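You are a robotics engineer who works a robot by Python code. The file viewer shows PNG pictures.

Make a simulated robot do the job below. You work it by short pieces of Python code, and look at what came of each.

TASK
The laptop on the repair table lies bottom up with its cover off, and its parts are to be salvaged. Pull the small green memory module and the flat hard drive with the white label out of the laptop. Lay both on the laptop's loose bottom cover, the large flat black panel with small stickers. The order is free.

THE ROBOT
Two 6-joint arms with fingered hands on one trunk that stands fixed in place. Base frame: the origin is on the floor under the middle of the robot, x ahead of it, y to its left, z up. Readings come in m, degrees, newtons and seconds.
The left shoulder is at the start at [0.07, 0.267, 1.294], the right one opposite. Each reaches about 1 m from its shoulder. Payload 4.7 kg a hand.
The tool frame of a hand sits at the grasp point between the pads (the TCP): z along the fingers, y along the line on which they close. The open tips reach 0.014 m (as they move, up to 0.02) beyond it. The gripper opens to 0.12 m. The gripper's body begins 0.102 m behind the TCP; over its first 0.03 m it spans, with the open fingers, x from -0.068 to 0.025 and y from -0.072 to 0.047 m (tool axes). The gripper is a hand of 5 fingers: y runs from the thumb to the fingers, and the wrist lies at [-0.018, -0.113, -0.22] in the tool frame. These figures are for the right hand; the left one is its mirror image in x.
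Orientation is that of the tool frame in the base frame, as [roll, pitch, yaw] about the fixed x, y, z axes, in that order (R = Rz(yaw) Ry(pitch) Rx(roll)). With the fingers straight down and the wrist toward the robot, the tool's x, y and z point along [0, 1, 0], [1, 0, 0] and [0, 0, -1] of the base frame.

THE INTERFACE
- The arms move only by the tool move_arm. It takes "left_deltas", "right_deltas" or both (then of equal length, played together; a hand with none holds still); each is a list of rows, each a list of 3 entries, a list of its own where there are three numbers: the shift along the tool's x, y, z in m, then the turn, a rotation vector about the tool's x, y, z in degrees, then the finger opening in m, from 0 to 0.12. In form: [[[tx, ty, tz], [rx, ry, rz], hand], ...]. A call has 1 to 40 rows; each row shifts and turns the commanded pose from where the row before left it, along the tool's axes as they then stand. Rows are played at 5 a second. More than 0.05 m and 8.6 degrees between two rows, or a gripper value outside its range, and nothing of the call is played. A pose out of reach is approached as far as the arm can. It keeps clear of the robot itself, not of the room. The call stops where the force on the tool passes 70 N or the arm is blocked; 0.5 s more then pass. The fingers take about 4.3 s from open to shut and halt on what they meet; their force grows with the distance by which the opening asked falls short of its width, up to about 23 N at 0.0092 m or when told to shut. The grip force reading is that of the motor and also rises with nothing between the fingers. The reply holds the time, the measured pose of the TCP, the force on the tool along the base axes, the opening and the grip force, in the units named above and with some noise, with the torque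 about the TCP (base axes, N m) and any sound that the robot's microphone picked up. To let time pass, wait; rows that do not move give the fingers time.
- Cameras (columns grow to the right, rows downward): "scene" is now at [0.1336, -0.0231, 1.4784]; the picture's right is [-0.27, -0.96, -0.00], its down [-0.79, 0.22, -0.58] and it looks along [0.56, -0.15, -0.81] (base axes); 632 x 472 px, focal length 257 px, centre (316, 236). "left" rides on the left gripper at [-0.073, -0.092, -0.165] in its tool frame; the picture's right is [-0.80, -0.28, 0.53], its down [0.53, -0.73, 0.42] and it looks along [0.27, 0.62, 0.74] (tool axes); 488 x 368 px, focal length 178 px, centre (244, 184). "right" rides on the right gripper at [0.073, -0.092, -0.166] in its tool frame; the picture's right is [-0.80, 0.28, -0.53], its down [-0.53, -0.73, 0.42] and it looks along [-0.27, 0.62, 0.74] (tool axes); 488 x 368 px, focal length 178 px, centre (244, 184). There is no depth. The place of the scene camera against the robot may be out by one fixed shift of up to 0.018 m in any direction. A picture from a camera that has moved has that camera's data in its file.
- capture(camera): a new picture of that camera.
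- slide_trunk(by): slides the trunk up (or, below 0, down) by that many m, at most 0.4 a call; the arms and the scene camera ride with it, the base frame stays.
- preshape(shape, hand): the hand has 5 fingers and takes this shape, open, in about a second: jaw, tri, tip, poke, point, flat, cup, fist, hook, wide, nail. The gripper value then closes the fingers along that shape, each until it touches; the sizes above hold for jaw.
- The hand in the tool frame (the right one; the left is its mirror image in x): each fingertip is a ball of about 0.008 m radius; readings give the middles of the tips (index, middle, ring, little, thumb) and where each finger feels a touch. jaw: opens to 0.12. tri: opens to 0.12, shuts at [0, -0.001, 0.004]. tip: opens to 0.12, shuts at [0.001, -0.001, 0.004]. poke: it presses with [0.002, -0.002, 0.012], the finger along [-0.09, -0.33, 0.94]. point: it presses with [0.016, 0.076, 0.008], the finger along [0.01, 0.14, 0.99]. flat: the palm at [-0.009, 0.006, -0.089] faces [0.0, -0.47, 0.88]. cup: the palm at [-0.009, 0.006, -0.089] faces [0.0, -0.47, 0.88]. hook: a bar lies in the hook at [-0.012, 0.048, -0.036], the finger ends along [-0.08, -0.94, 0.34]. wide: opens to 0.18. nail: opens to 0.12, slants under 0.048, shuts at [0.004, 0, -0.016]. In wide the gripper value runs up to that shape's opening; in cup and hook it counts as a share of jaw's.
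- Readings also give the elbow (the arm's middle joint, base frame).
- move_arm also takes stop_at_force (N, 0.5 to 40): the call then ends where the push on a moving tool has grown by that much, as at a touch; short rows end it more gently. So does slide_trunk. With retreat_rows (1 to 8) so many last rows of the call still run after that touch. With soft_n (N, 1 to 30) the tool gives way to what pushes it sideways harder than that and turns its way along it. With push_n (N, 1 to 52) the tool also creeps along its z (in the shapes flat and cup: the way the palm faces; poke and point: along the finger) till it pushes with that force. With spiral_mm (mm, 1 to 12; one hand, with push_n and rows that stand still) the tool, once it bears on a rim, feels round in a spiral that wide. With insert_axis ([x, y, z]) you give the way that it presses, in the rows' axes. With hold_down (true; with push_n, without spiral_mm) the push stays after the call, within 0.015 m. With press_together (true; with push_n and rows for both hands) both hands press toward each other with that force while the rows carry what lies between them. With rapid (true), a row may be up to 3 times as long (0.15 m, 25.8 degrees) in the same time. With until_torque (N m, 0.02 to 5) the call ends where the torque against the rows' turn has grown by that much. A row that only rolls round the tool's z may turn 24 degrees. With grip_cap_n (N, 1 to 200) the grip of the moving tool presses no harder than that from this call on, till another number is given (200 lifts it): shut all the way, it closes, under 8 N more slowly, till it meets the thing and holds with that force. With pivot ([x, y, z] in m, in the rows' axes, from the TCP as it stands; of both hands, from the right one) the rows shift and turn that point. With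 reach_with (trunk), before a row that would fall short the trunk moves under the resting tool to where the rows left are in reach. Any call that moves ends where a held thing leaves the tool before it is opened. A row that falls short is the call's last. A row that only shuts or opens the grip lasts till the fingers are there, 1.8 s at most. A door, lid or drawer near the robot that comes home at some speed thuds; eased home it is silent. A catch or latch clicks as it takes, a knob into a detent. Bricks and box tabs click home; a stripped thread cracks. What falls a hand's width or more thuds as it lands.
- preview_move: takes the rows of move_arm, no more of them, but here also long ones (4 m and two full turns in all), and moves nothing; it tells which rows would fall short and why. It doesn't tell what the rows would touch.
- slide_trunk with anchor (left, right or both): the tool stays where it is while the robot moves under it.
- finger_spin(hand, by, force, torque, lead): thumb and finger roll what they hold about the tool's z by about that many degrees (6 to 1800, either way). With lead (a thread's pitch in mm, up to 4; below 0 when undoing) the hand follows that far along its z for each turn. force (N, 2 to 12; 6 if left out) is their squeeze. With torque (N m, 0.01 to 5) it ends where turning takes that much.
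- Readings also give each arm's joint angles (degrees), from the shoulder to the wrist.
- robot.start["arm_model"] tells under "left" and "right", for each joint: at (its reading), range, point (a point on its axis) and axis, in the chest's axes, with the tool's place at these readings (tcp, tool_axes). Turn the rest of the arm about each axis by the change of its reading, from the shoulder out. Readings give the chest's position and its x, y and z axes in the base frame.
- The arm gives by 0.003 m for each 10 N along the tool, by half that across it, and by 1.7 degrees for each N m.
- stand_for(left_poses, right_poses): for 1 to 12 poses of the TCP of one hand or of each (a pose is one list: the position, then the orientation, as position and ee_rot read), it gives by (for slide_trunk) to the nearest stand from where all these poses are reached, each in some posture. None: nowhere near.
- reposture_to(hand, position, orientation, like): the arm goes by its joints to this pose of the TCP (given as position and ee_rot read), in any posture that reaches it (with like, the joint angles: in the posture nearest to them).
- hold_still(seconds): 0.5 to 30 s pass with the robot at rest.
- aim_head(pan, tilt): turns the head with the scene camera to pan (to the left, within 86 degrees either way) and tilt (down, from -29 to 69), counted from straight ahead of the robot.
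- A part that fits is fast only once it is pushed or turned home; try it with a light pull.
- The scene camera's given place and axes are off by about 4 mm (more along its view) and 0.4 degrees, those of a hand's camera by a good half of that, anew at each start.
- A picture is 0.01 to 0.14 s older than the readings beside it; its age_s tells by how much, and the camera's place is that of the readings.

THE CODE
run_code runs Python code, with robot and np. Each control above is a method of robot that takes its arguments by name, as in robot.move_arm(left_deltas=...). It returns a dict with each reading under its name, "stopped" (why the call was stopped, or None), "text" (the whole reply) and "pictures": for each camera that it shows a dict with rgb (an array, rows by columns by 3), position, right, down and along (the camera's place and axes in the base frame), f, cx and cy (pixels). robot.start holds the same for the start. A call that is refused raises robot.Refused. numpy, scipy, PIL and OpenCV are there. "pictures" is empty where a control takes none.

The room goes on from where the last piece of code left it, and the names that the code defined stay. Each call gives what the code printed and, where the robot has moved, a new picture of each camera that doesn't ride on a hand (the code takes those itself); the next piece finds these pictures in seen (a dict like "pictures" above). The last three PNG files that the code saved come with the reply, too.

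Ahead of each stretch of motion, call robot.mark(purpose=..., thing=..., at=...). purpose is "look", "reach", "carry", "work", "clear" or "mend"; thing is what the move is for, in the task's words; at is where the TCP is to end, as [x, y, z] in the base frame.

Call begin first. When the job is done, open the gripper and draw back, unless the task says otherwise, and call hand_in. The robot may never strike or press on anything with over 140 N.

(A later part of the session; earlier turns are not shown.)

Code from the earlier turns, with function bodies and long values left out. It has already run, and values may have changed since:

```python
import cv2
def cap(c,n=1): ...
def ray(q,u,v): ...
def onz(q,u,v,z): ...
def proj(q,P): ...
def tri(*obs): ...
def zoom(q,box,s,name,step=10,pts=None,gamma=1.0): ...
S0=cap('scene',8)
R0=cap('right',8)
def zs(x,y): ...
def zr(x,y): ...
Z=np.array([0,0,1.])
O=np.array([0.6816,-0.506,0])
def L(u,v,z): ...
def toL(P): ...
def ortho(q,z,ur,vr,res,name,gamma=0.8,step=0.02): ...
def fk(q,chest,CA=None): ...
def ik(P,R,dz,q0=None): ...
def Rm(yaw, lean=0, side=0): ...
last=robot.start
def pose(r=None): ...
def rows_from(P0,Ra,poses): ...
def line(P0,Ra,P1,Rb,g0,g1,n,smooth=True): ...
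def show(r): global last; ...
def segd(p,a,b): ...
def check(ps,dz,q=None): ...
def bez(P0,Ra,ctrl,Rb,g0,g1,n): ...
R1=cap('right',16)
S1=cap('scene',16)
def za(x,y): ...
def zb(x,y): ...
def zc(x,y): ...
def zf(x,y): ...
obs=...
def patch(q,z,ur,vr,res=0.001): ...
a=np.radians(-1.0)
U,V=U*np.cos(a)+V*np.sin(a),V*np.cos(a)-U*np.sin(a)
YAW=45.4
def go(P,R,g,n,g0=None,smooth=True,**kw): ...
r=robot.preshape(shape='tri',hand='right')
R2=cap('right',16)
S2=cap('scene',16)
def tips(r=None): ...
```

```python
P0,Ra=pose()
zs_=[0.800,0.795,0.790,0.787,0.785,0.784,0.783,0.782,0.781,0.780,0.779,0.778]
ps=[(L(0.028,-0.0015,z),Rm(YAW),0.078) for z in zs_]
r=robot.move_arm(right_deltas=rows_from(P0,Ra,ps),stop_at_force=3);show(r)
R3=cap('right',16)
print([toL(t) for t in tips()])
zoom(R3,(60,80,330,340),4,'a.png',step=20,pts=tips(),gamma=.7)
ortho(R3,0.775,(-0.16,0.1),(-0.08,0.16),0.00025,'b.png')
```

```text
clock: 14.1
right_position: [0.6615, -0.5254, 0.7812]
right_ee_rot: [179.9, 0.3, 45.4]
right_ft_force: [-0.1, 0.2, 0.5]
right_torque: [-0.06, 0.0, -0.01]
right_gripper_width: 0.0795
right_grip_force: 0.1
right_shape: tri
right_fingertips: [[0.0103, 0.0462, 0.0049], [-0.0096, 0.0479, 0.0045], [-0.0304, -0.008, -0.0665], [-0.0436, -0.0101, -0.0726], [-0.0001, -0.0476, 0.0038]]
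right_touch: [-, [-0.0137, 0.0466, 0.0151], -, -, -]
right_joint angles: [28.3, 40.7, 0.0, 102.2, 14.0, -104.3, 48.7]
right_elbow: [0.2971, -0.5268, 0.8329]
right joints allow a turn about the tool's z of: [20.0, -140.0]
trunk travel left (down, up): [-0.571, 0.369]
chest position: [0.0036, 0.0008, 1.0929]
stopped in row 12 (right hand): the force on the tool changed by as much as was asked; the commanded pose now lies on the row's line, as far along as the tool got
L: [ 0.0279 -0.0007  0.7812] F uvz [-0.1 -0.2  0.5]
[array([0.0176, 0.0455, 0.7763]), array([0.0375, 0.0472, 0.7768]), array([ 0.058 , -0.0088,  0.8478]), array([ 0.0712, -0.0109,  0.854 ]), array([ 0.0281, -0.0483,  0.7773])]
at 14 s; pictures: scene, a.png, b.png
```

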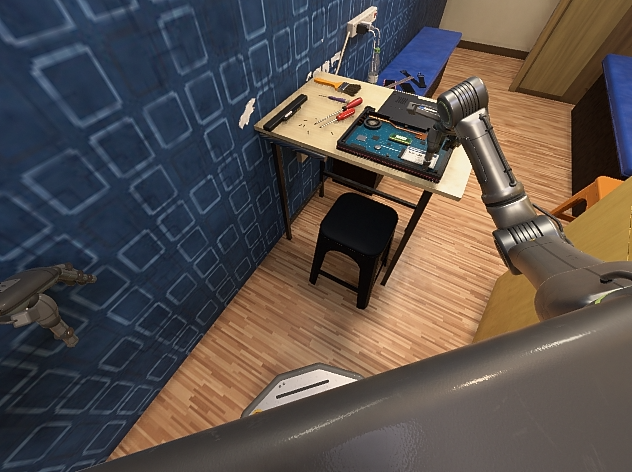

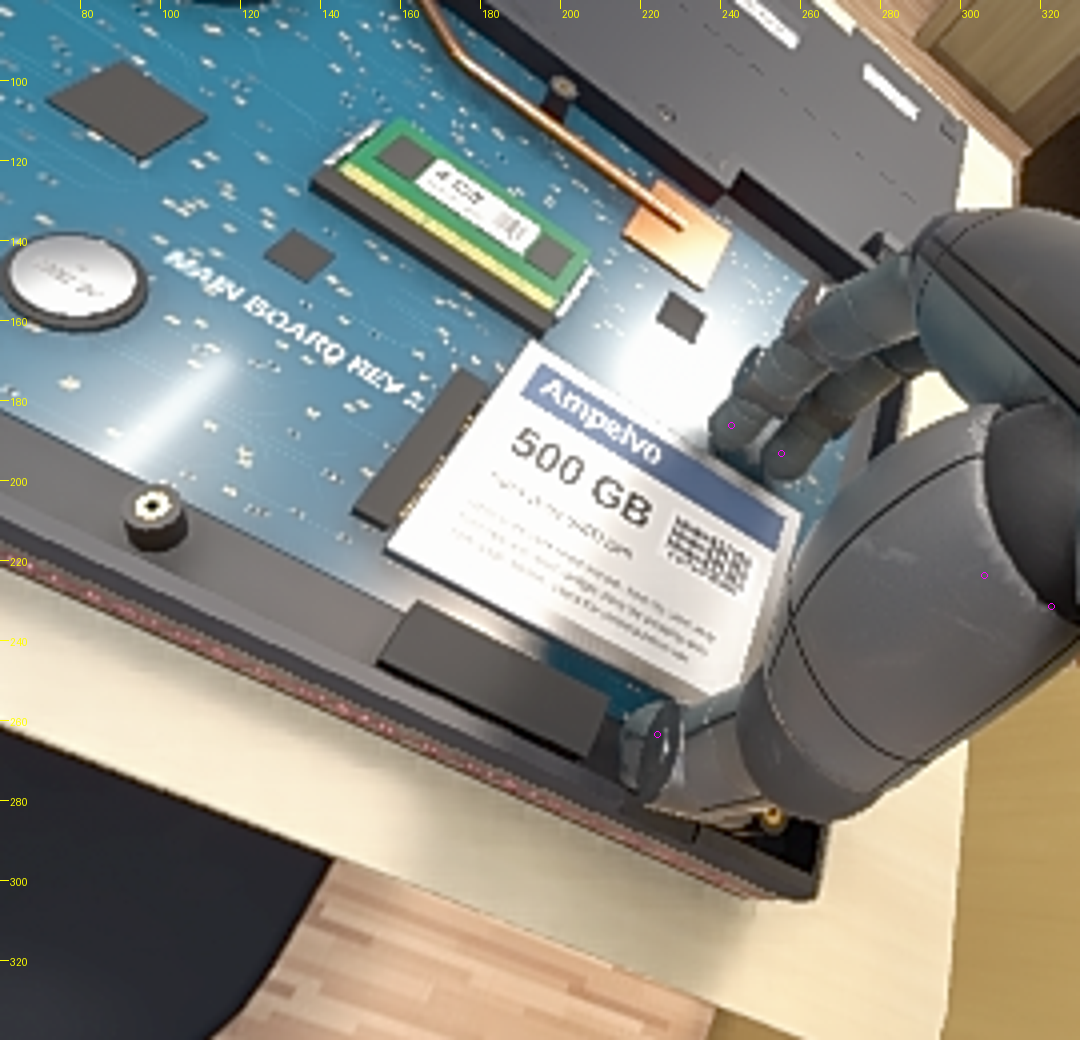

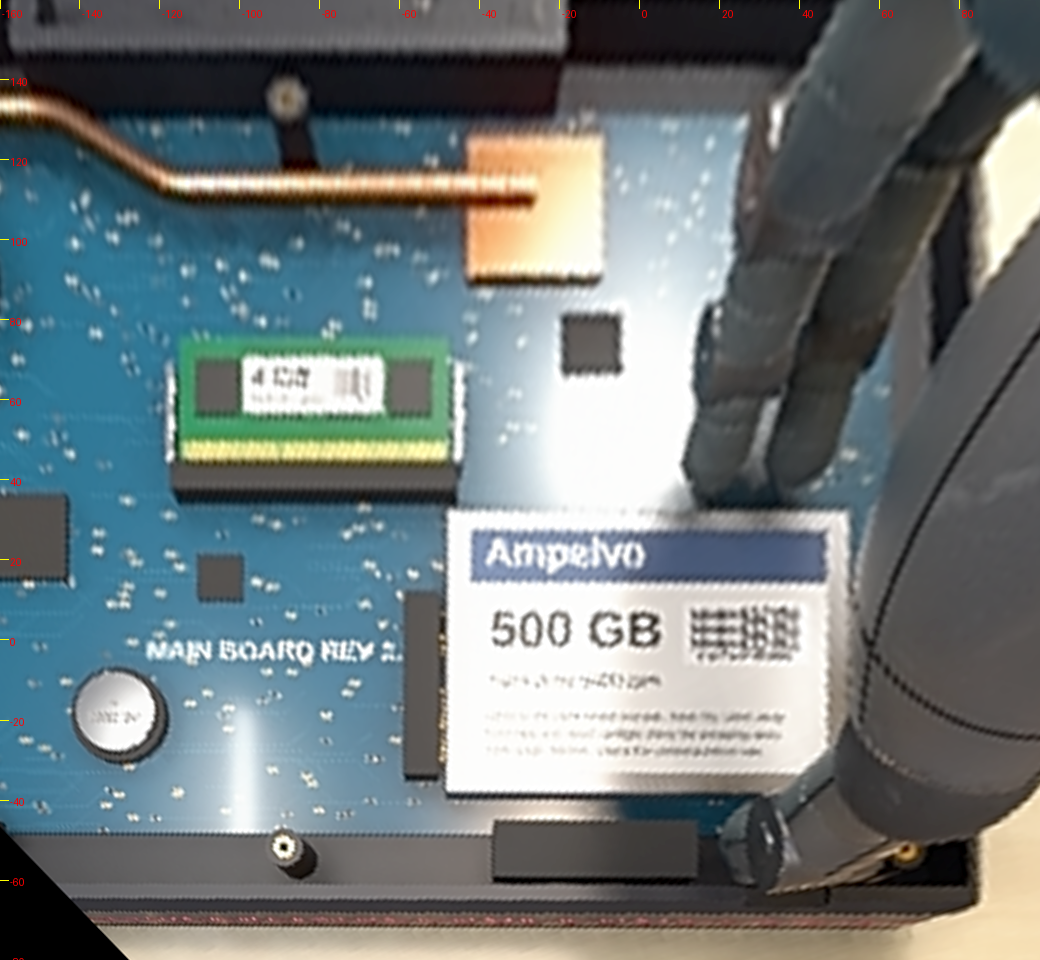

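```python
robot.mark(purpose='reach',thing='hard drive',at=L(0.028,-0.002,0.781).tolist())
z3=[0,0,0]
r=robot.move_arm(right_deltas=[[[0,-0.0006,0],z3,0.074],[[0,-0.0006,0],z3,0.069],[z3,z3,0.058],[z3,z3,0.058],[z3,z3,0.058]],grip_cap_n=18);show(r)
R4=cap('right',8)
print([toL(t) for t in tips()])
zoom(R4,(60,80,330,340),4,'a.png',step=20,pts=tips(),gamma=.7)
ortho(R4,0.775,(-0.16,0.1),(-0.08,0.16),0.00025,'b.png')
```

```text
clock: 16.6
right_position: [0.661, -0.5249, 0.7815]
right_ee_rot: [-179.9, 0.3, 45.4]
right_ft_force: [-0.5, 0.3, 0.3]
right_mean force: [-0.36, -0.06, 1.55]
right_torque: [0.06, 0.03, 0.01]
right_gripper_width: 0.0653
right_grip_force: 5.2
right_shape: tri
right_fingertips: [[0.01, 0.0409, 0.0045], [-0.01, 0.0415, 0.0052], [-0.0289, -0.008, -0.0697], [-0.0419, -0.0084, -0.0769], [-0.0002, -0.0423, 0.0045]]
right_touch: [[0.0105, 0.0348, 0.0081], [-0.01, 0.0353, 0.0082], -, -, [0.0006, -0.0345, 0.0074]]
right_joint angles: [28.4, 40.7, 0.0, 102.2, 14.2, -104.4, 48.8]
right_elbow: [0.2971, -0.5268, 0.8329]
right joints allow a turn about the tool's z of: [20.0, -140.0]
trunk travel left (down, up): [-0.571, 0.369]
chest position: [0.0034, 0.0009, 1.093]
L: [ 0.0279 -0.0014  0.7815] F uvz [ 0.1 -0.6  0.3]
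[array([0.0179, 0.0395, 0.7769]), array([0.0379, 0.0401, 0.7763]), array([ 0.0565, -0.0093,  0.8514]), array([ 0.0694, -0.0096,  0.8586]), array([ 0.0282, -0.0437,  0.7771])]
at 17 s; pictures: scene, a.png, b.png
```

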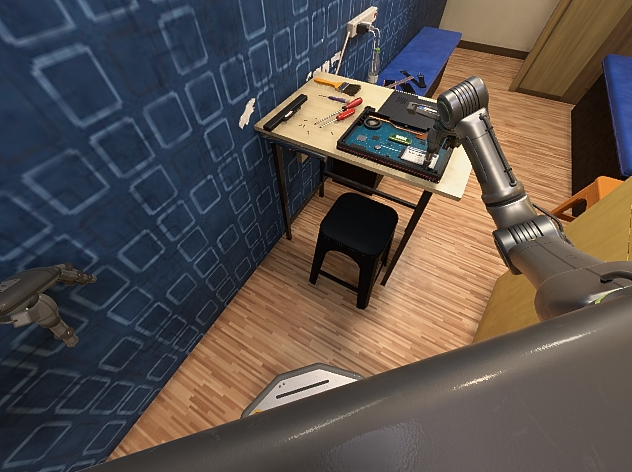

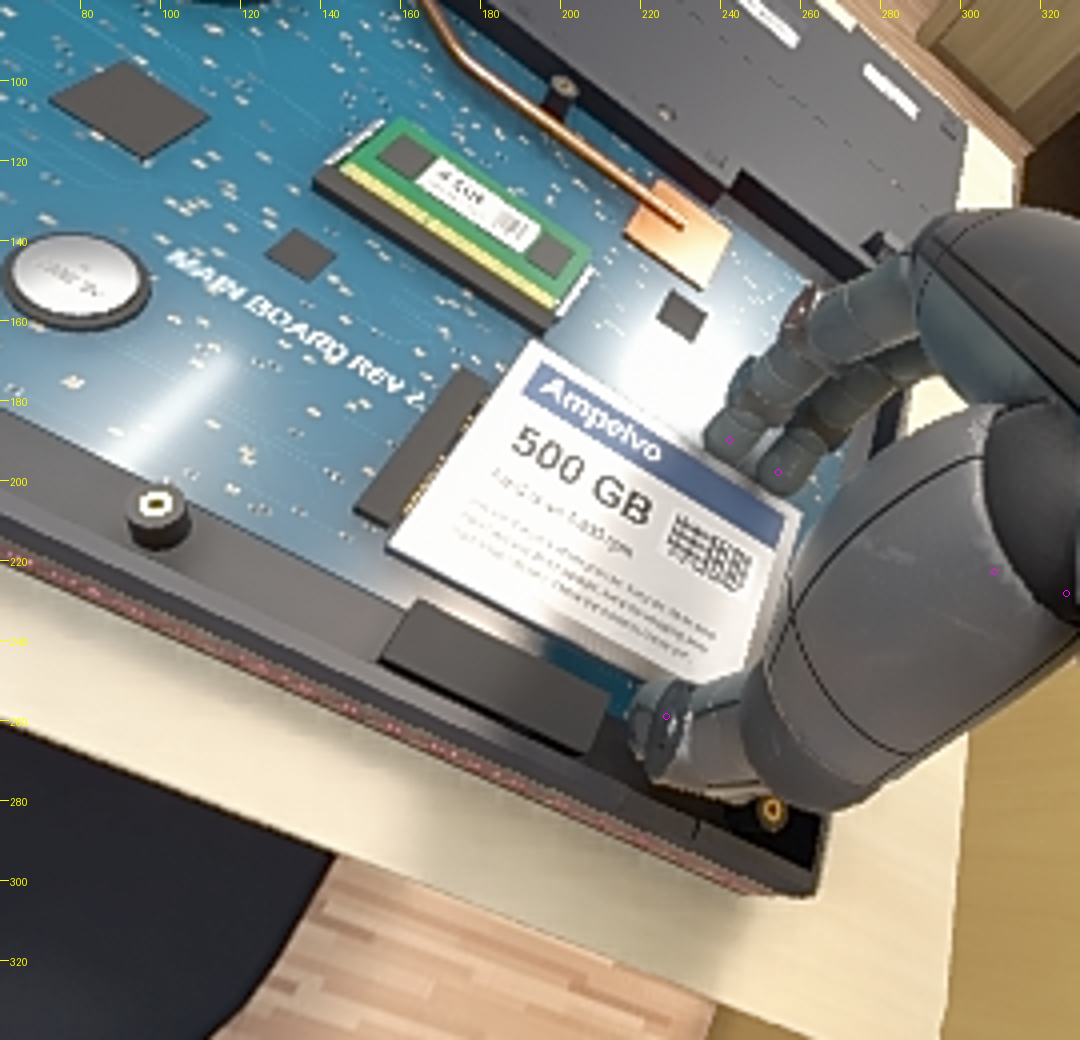

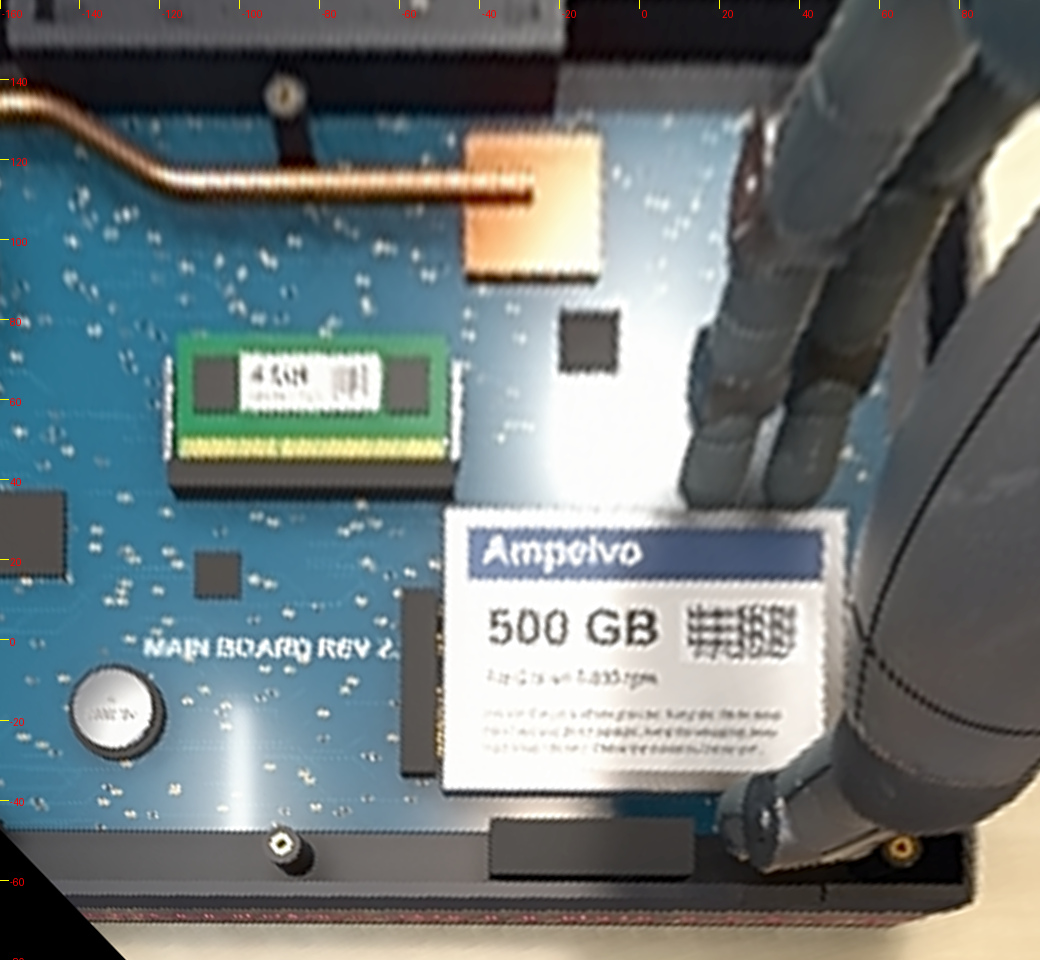

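```python
r=robot.move_arm(right_deltas=[[z3,z3,0.0]]*3);show(r)
```

```text
clock: 17.4
right_position: [0.661, -0.5249, 0.7815]
right_ee_rot: [-179.9, 0.3, 45.4]
right_ft_force: [-0.3, 0.4, 1.2]
right_mean force: [-0.4, -0.1, 1.75]
right_torque: [0.0, 0.02, -0.02]
right_gripper_width: 0.0653
right_grip_force: 5.3
right_shape: tri
right_fingertips: [[0.01, 0.0409, 0.0045], [-0.01, 0.0415, 0.0052], [-0.0289, -0.008, -0.0697], [-0.0419, -0.0084, -0.0769], [-0.0002, -0.0423, 0.0045]]
right_touch: [[0.0111, 0.0354, 0.0066], [-0.0094, 0.0349, 0.0078], -, -, [-0.0001, -0.035, 0.008]]
right_joint angles: [28.4, 40.7, 0.0, 102.2, 14.2, -104.4, 48.8]
right_elbow: [0.2971, -0.5268, 0.8329]
right joints allow a turn about the tool's z of: [20.0, -140.0]
trunk travel left (down, up): [-0.571, 0.369]
chest position: [0.0034, 0.0009, 1.093]
L: [ 0.0279 -0.0014  0.7815] F uvz [-0.1 -0.5  1.2]
at 17 s; pictures: scene
```

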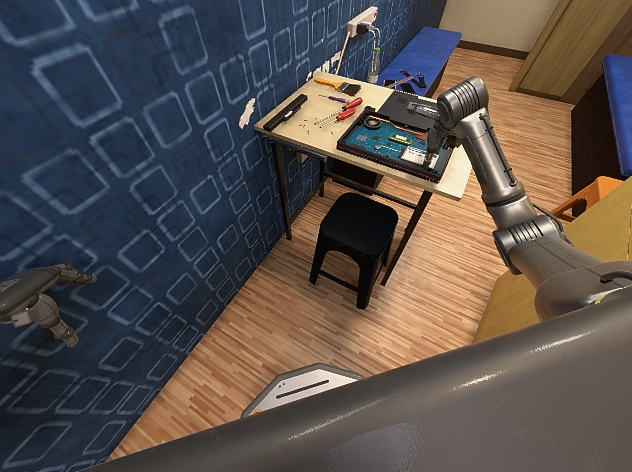

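```python
robot.mark(purpose='work',thing='hard drive',at=L(0.037,-0.0014,0.7815).tolist())
r=robot.move_arm(right_deltas=[[[-0.0015,0,0],z3,0.0]]*6,stop_at_force=10);show(r)
R5=cap('right',8)
zoom(R5,(60,80,330,340),4,'a.png',step=20,pts=tips(),gamma=.7)
ortho(R5,0.775,(-0.16,0.1),(-0.08,0.16),0.00025,'b.png')
```

```text
clock: 18.9
right_position: [0.656, -0.5288, 0.7849]
right_ee_rot: [-179.9, 0.0, 45.5]
right_ft_force: [2.5, 3.2, 3.6]
right_torque: [0.05, -0.02, -0.01]
right_gripper_width: 0.064
right_grip_force: 4.8
right_shape: tri
right_fingertips: [[0.0107, 0.0413, 0.0048], [-0.01, 0.0415, 0.0052], [-0.0289, -0.008, -0.0697], [-0.0419, -0.0084, -0.0769], [0.0019, -0.0412, 0.0043]]
right_touch: [[0.0114, 0.0349, 0.0078], [-0.0104, 0.0351, 0.0091], -, -, [0.0023, -0.036, 0.0077]]
right_joint angles: [27.6, 41.8, 0.0, 102.8, 15.5, -104.0, 49.4]
right_elbow: [0.2894, -0.5333, 0.8342]
right joints allow a turn about the tool's z of: [20.0, -140.0]
trunk travel left (down, up): [-0.571, 0.369]
chest position: [0.0026, 0.0013, 1.0937]
L: [ 0.0342 -0.0022  0.7849] F uvz [-4.  -0.5  3.6]
at 19 s; pictures: scene, a.png, b.png
```

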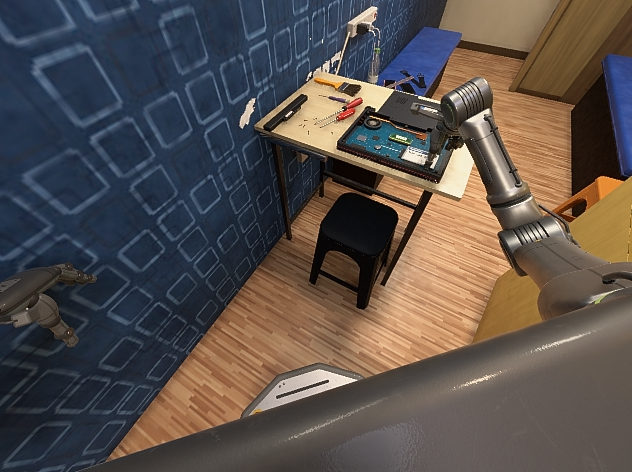

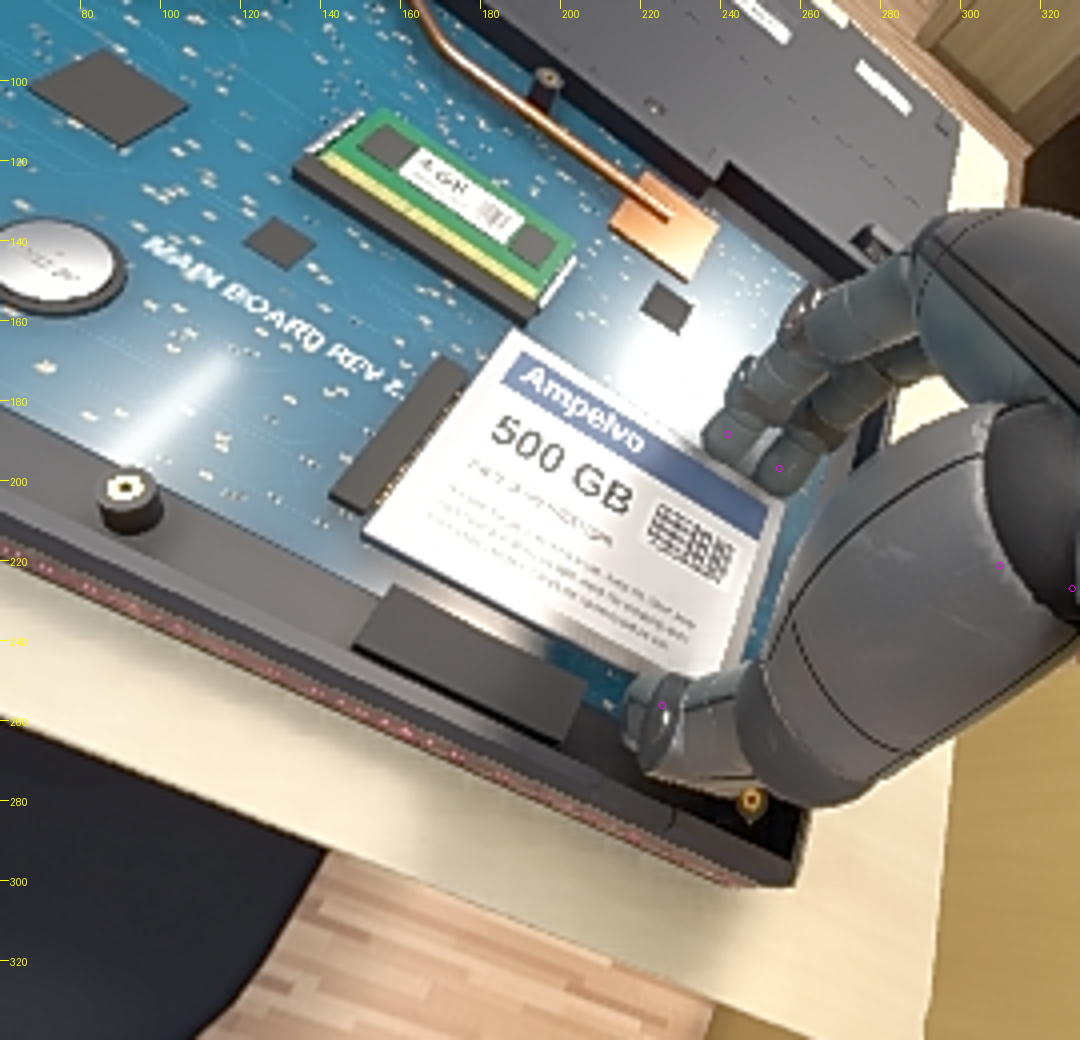

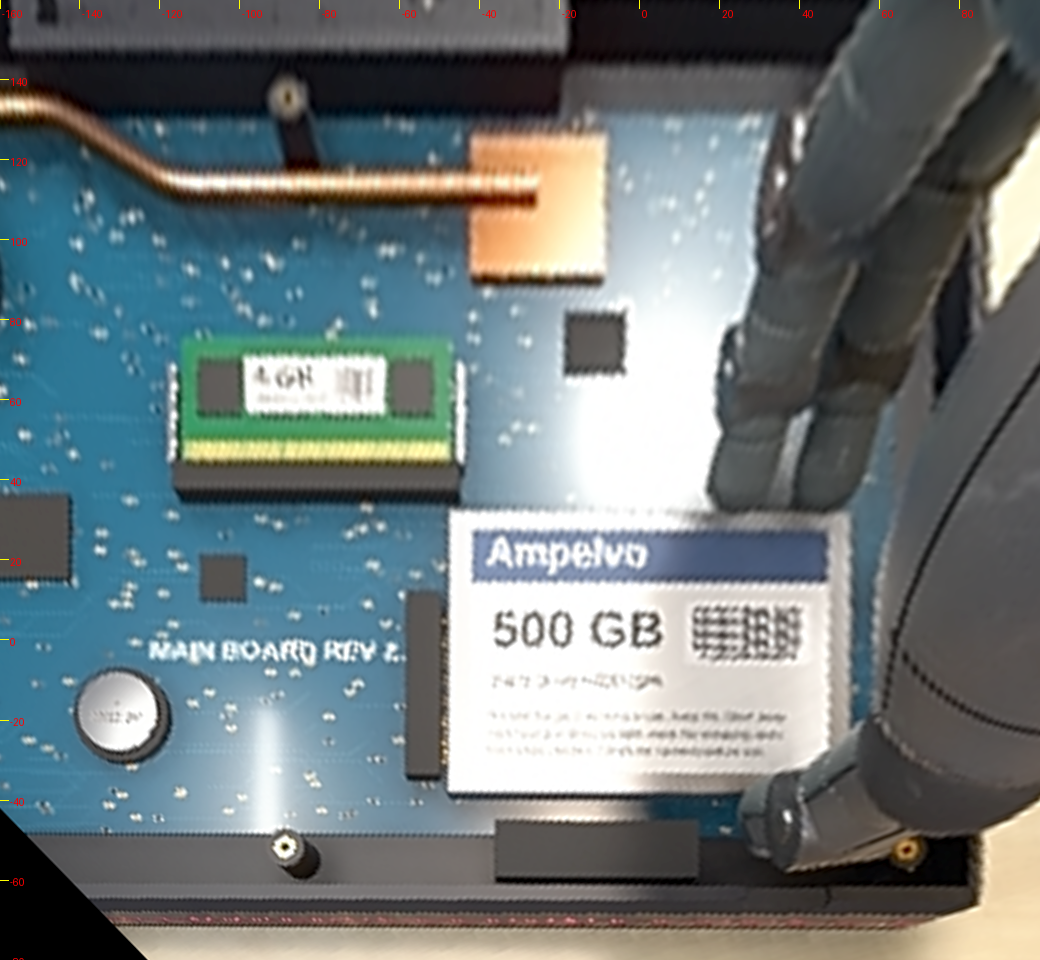

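```python
r=robot.capture(camera='right');print(r.keys());print(r['text'])
for q in [R2,R3,R4,R5]: print(toL(q['position']),q['along'])
R5=cap('right',16)
zoom(R5,(125,100,215,225),9,'a.png',step=10,gamma=.8)
zoom(R5,(215,140,285,290),7,'b.png',step=10,gamma=.6)
```

```text
dict_keys(['stopped', 'text', 'taken', 'pictures'])
taken
[-0.0454 -0.0933  0.9697] [ 0.257  -0.628  -0.7346]
[-0.0443 -0.0936  0.9462] [ 0.2533 -0.6287 -0.7352]
[-0.0451 -0.0933  0.9465] [ 0.2516 -0.628  -0.7365]
[-0.0371 -0.0948  0.9477] [ 0.2563 -0.6267 -0.7359]
at 19 s; pictures: a.png, b.png
```

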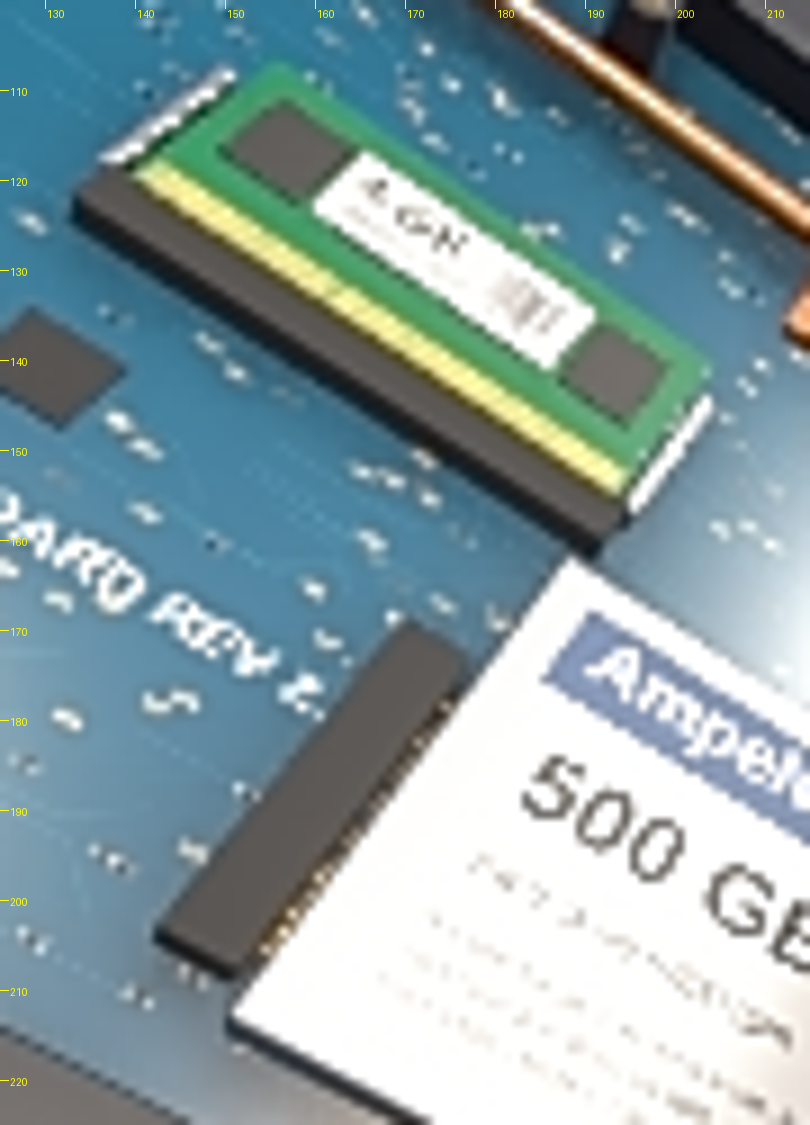

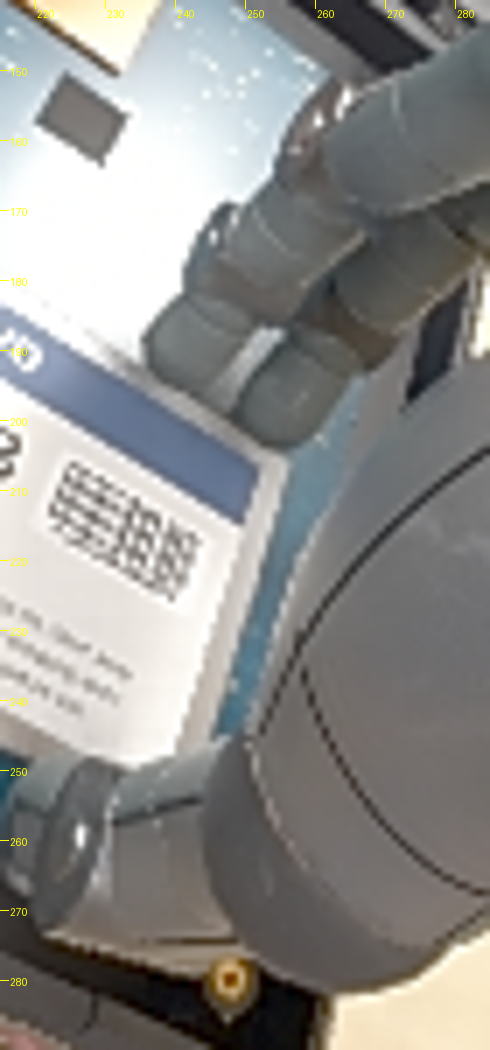

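```python
def ncc(a,b):
    a=a.mean(2);b=b.mean(2);a=cv2.GaussianBlur(a,(0,0),1.5)-cv2.GaussianBlur(a,(0,0),8);b=cv2.GaussianBlur(b,(0,0),1.5)-cv2.GaussianBlur(b,(0,0),8)
    a=a-a.mean();b=b-b.mean();return (a*b).sum()/np.sqrt((a*a).sum()*(b*b).sum())
def sweep(qa,qb,ur,vr,zr=(0.755,0.79)):
    zz=np.arange(*zr,0.00025)
    c=[ncc(patch(qa,z,ur,vr,0.0005),patch(qb,z,ur,vr,0.0005)) for z in zz]
    i=int(np.argmax(c));return round(zz[i],4),round(c[i],2)
regs={'board text':((-0.118,-0.066),(-0.012,0.012)),'board behind ram':((-0.12,-0.05),(0.088,0.108)),'board left ram':((-0.155,-0.125),(0.048,0.08)),
'hdd':((-0.04,0.04),(-0.02,0.026)),'ram mid':((-0.112,-0.05),(0.055,0.073)),'ram near':((-0.112,-0.05),(0.043,0.055)),'ram far':((-0.112,-0.05),(0.068,0.080)),'slot':((-0.12,-0.055),(0.033,0.043))}
for k,(ur,vr) in regs.items():
    print(k,[sweep(a,b,ur,vr) for a,b in [(R1,R2),(R1,R3),(R1,R4),(R1,R5),(R0,R2),(R0,R3),(S1,R2),(S0,R2)]])
```

```text
board text [(np.float64(0.7707), np.float64(0.86)), (np.float64(0.7632), np.float64(0.95)), (np.float64(0.7672), np.float64(0.94)), (np.float64(0.763), np.float64(0.95)), (np.float64(0.767), np.float64(0.77)), (np.float64(0.7692), np.float64(0.74)), (np.float64(0.7715), np.float64(0.56)), (np.float64(0.7745), np.float64(0.61))]
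board behind ram [(np.float64(0.769), np.float64(0.78)), (np.float64(0.765), np.float64(0.87)), (np.float64(0.7665), np.float64(0.85)), (np.float64(0.7647), np.float64(0.82)), (np.float64(0.7815), np.float64(0.57)), (np.float64(0.781), np.float64(0.66)), (np.float64(0.7817), np.float64(0.51)), (np.float64(0.783), np.float64(0.76))]
board left ram [(np.float64(0.7685), np.float64(0.72)), (np.float64(0.765), np.float64(0.86)), (np.float64(0.767), np.float64(0.85)), (np.float64(0.7645), np.float64(0.84)), (np.float64(0.7687), np.float64(0.2)), (np.float64(0.7822), np.float64(0.17)), (np.float64(0.7692), np.float64(0.12)), (np.float64(0.77), np.float64(0.23))]
hdd [(np.float64(0.7782), np.float64(0.94)), (np.float64(0.7717), np.float64(0.91)), (np.float64(0.7737), np.float64(0.93)), (np.float64(0.7715), np.float64(0.87)), (np.float64(0.7757), np.float64(0.7)), (np.float64(0.7762), np.float64(0.69)), (np.float64(0.779), np.float64(0.58)), (np.float64(0.7825), np.float64(0.53))]
ram mid [(np.float64(0.7762), np.float64(0.93)), (np.float64(0.7717), np.float64(0.97)), (np.float64(0.774), np.float64(0.96)), (np.float64(0.7715), np.float64(0.95)), (np.float64(0.7755), np.float64(0.73)), (np.float64(0.774), np.float64(0.78)), (np.float64(0.779), np.float64(0.67)), (np.float64(0.79), np.float64(0.53))]
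ram near [(np.float64(0.775), np.float64(0.99)), (np.float64(0.77), np.float64(0.99)), (np.float64(0.7725), np.float64(0.99)), (np.float64(0.7702), np.float64(0.99)), (np.float64(0.7672), np.float64(0.89)), (np.float64(0.7665), np.float64(0.89)), (np.float64(0.7767), np.float64(0.68)), (np.float64(0.7835), np.float64(0.79))]
ram far [(np.float64(0.776), np.float64(0.94)), (np.float64(0.7715), np.float64(0.95)), (np.float64(0.774), np.float64(0.96)), (np.float64(0.7717), np.float64(0.95)), (np.float64(0.7767), np.float64(0.8)), (np.float64(0.7757), np.float64(0.64)), (np.float64(0.7785), np.float64(0.53)), (np.float64(0.787), np.float64(0.37))]
slot [(np.float64(0.7715), np.float64(0.95)), (np.float64(0.765), np.float64(0.96)), (np.float64(0.7672), np.float64(0.98)), (np.float64(0.7652), np.float64(0.94)), (np.float64(0.7685), np.float64(0.84)), (np.float64(0.768), np.float64(0.85)), (np.float64(0.7752), np.float64(0.78)), (np.float64(0.7827), np.float64(0.6))]
at 19 s; pictures: none, as the robot has not moved
```

```python
robot.mark(purpose='mend',thing='hard drive',at=L(0.025,-0.002,0.780).tolist())
# commanded pose is about (0.037,-0.002,0.781)
rows=[[z3,z3,0.076],[[0.004,0,-0.001],[-0.35,0,0],0.076],[[0.004,0,0],[-0.35,0,0],0.076],[[0.0035,0,0.001],[-0.3,0,0],0.076]]
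r=robot.move_arm(right_deltas=rows,grip_cap_n=200);show(r)
r=robot.move_arm(right_deltas=[[z3,z3,0.076]]*5,push_n=6);show(r)
R6=cap('right',8)
zoom(R6,(130,130,300,310),6,'a.png',step=20,pts=tips(),gamma=.7)
```

```text
clock: 21.6
right_position: [0.6622, -0.5251, 0.7815]
right_ee_rot: [179.4, 0.3, 45.5]
right_ft_force: [0.0, 0.6, 0.2]
right_torque: [-0.02, -0.01, -0.01]
right_gripper_width: 0.0774
right_grip_force: 0.2
right_shape: tri
right_fingertips: [[0.0108, 0.0465, 0.0047], [-0.0099, 0.0463, 0.0041], [-0.0299, -0.0089, -0.0657], [-0.0431, -0.0099, -0.0736], [-0.0004, -0.0487, 0.0042]]
right_joint angles: [28.1, 40.3, 0.0, 102.5, 13.2, -104.0, 48.6]
right_elbow: [0.2933, -0.5222, 0.8299]
right joints allow a turn about the tool's z of: [20.0, -140.0]
trunk travel left (down, up): [-0.57, 0.37]
chest position: [0.003, 0.0002, 1.0948]
L: [ 0.0272 -0.0004  0.7815] F uvz [-0.4 -0.4  0.2]
clock: 23.2
right_position: [0.6641, -0.5222, 0.7805]
right_ee_rot: [178.8, 0.5, 45.7]
right_ft_force: [-1.7, -0.3, 6.5]
right_mean force: [-0.21, 0.17, 5.15]
right_torque: [-0.12, -0.11, 0.04]
right_gripper_width: 0.0769
right_grip_force: 0.1
right_shape: tri
right_fingertips: [[0.0108, 0.0465, 0.0047], [-0.0113, 0.0461, 0.0047], [-0.0299, -0.0089, -0.0657], [-0.0431, -0.0099, -0.0736], [-0.0004, -0.0487, 0.0042]]
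right_touch: [-, [-0.0117, 0.0455, 0.0138], -, -, [0.0028, -0.0528, 0.0144]]
right_joint angles: [28.1, 39.9, 0.0, 102.4, 12.5, -103.5, 48.3]
right_elbow: [0.2943, -0.523, 0.8271]
right joints allow a turn about the tool's z of: [20.0, -140.0]
trunk travel left (down, up): [-0.57, 0.37]
chest position: [0.0018, -0.0002, 1.0943]
L: [ 0.0238 -0.0011  0.7805] F uvz [ 1.4 -1.   6.5]
at 23 s; pictures: scene, a.png
```

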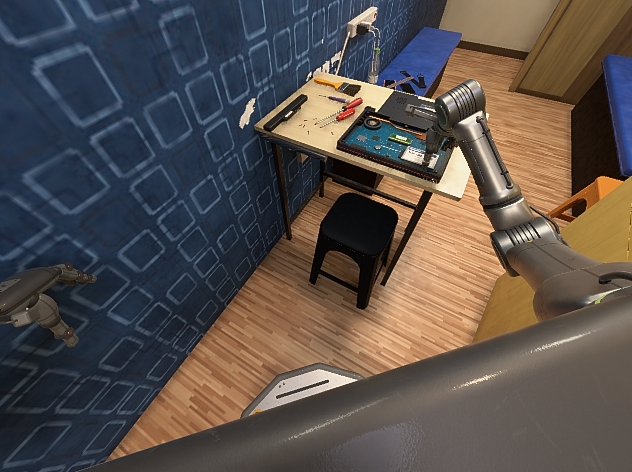

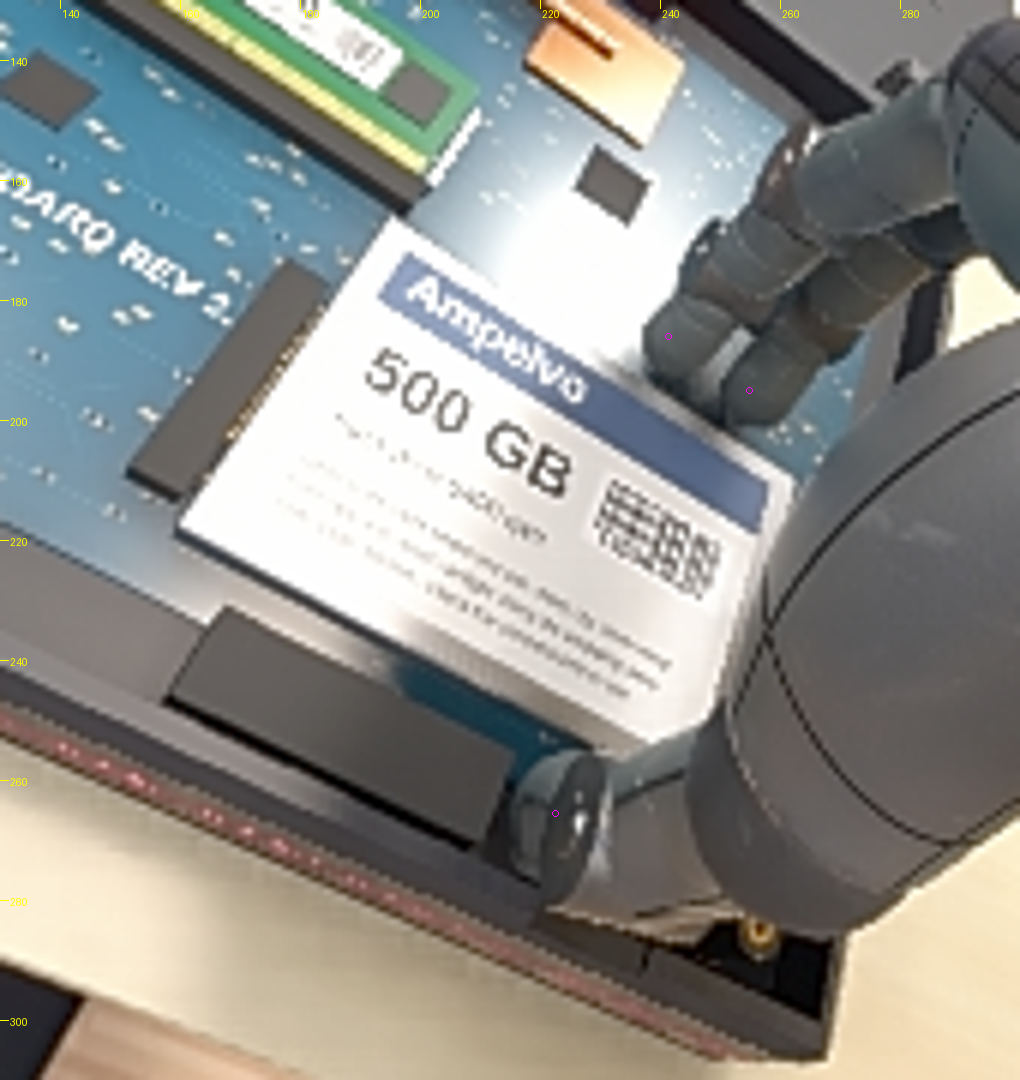

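```python
r=robot.move_arm(right_deltas=[[z3,z3,0.0]]*4,push_n=7);show(r)
R7=cap('right',8)
zoom(R7,(130,130,300,310),6,'a.png',step=20,pts=tips(),gamma=.7)
```

```text
clock: 26.4
right_position: [0.6636, -0.5232, 0.7805]
right_ee_rot: [178.7, 0.1, 45.6]
right_ft_force: [1.7, 0.3, 6.1]
right_mean force: [0.37, 0.06, 7.29]
right_torque: [-0.01, 0.0, -0.01]
right_gripper_width: 0.0603
right_grip_force: 19.2
right_shape: tri
right_fingertips: [[0.0105, 0.0392, 0.0047], [-0.0097, 0.0382, 0.0041], [-0.029, -0.0077, -0.076], [-0.044, -0.0081, -0.0827], [0.0002, -0.042, 0.0037]]
right_touch: [[0.0114, 0.0343, 0.0067], [-0.0096, 0.0336, 0.0067], -, -, [0.0003, -0.0356, 0.006]]
right_joint angles: [28.0, 40.1, 0.0, 102.5, 12.6, -103.6, 48.6]
right_elbow: [0.292, -0.5225, 0.8291]
right joints allow a turn about the tool's z of: [20.0, -140.0]
trunk travel left (down, up): [-0.57, 0.37]
chest position: [0.0019, -0.0002, 1.0943]
L: [ 0.0249 -0.0007  0.7805] F uvz [-1.4  1.   6.1]
at 26 s; pictures: scene, a.png
```

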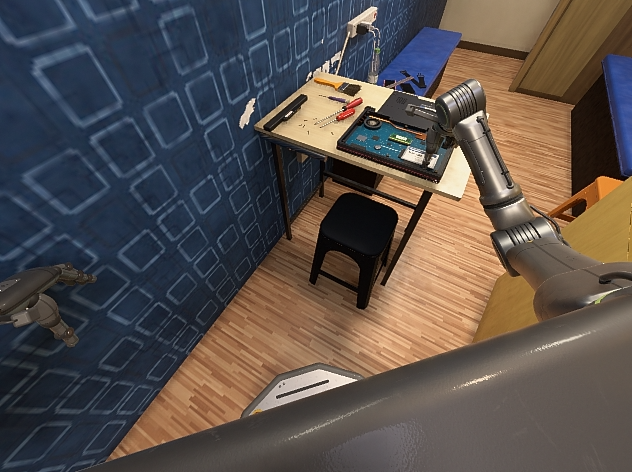

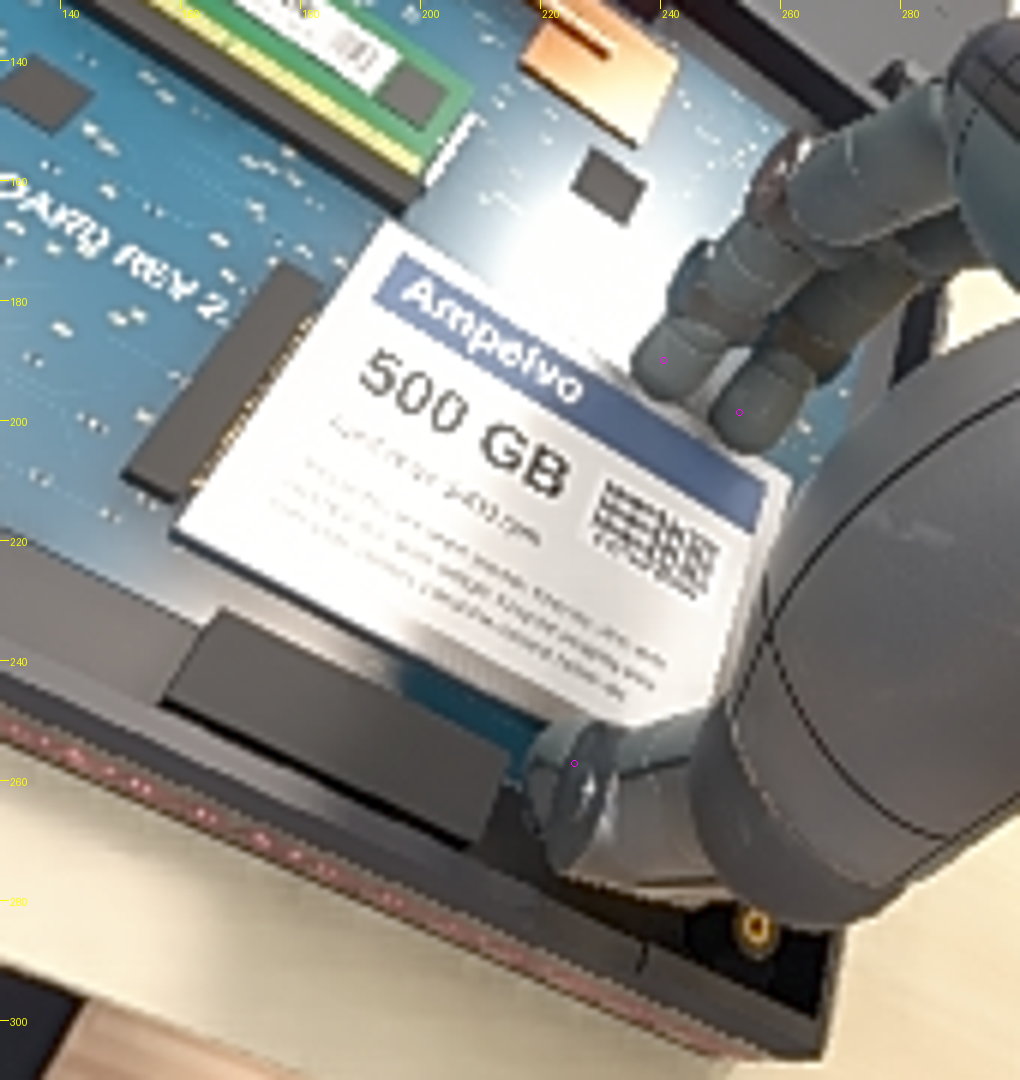

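```python
robot.mark(purpose='work',thing='hard drive',at=L(0.031,-0.001,0.782).tolist())
r=robot.move_arm(right_deltas=[[[0,0,-0.0012],z3,0.0]]*2);show(r)
r=robot.move_arm(right_deltas=[[[-0.0007,0,0],z3,0.0]]*5,stop_at_force=8);show(r)
R8=cap('right',8)
zoom(R8,(130,130,300,310),6,'a.png',step=20,pts=tips(),gamma=.7)
ortho(R8,0.775,(-0.16,0.1),(-0.08,0.16),0.00025,'b.png')
```

```text
clock: 27.4
right_position: [0.6639, -0.5236, 0.7802]
right_ee_rot: [178.7, 0.2, 45.5]
right_ft_force: [0.5, 1.0, 3.0]
right_torque: [-0.02, -0.04, -0.04]
right_gripper_width: 0.0624
right_grip_force: 8.4
right_shape: tri
right_fingertips: [[0.0105, 0.0392, 0.0047], [-0.01, 0.0386, 0.0044], [-0.0301, -0.0062, -0.0732], [-0.0441, -0.008, -0.0801], [0.0002, -0.043, 0.003]]
right_touch: [[0.0101, 0.0338, 0.0064], [-0.01, 0.0337, 0.0075], -, -, [0.0002, -0.0366, 0.0063]]
right_joint angles: [28.0, 40.0, 0.0, 102.6, 12.5, -103.6, 48.6]
right_elbow: [0.292, -0.5225, 0.8291]
right joints allow a turn about the tool's z of: [20.0, -140.0]
trunk travel left (down, up): [-0.571, 0.369]
chest position: [0.0023, -0.0005, 1.0943]
L: [ 0.025  -0.0002  0.7802] F uvz [-1.1 -0.3  3. ]
clock: 28.8
right_position: [0.6619, -0.5243, 0.7804]
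right_ee_rot: [178.6, 0.1, 45.6]
right_ft_force: [4.2, 3.8, 2.7]
right_torque: [0.0, -0.06, 0.0]
right_gripper_width: 0.0629
right_grip_force: 8.2
right_shape: tri
right_fingertips: [[0.0105, 0.0392, 0.0047], [-0.01, 0.0386, 0.0044], [-0.0305, -0.0073, -0.0721], [-0.0436, -0.0084, -0.0787], [0.001, -0.0432, 0.0027]]
right_touch: [[0.0118, 0.0338, 0.0072], [-0.0096, 0.0334, 0.0066], -, -, [0.0011, -0.0364, 0.0067]]
right_joint angles: [27.7, 40.4, 0.0, 102.9, 12.9, -103.4, 48.8]
right_elbow: [0.2924, -0.527, 0.8283]
right joints allow a turn about the tool's z of: [20.0, -140.0]
trunk travel left (down, up): [-0.571, 0.369]
chest position: [0.0021, 0.0022, 1.0932]
L: [ 0.0269 -0.0012  0.7804] F uvz [-5.7  0.3  2.7]
at 29 s; pictures: scene, a.png, b.png
```

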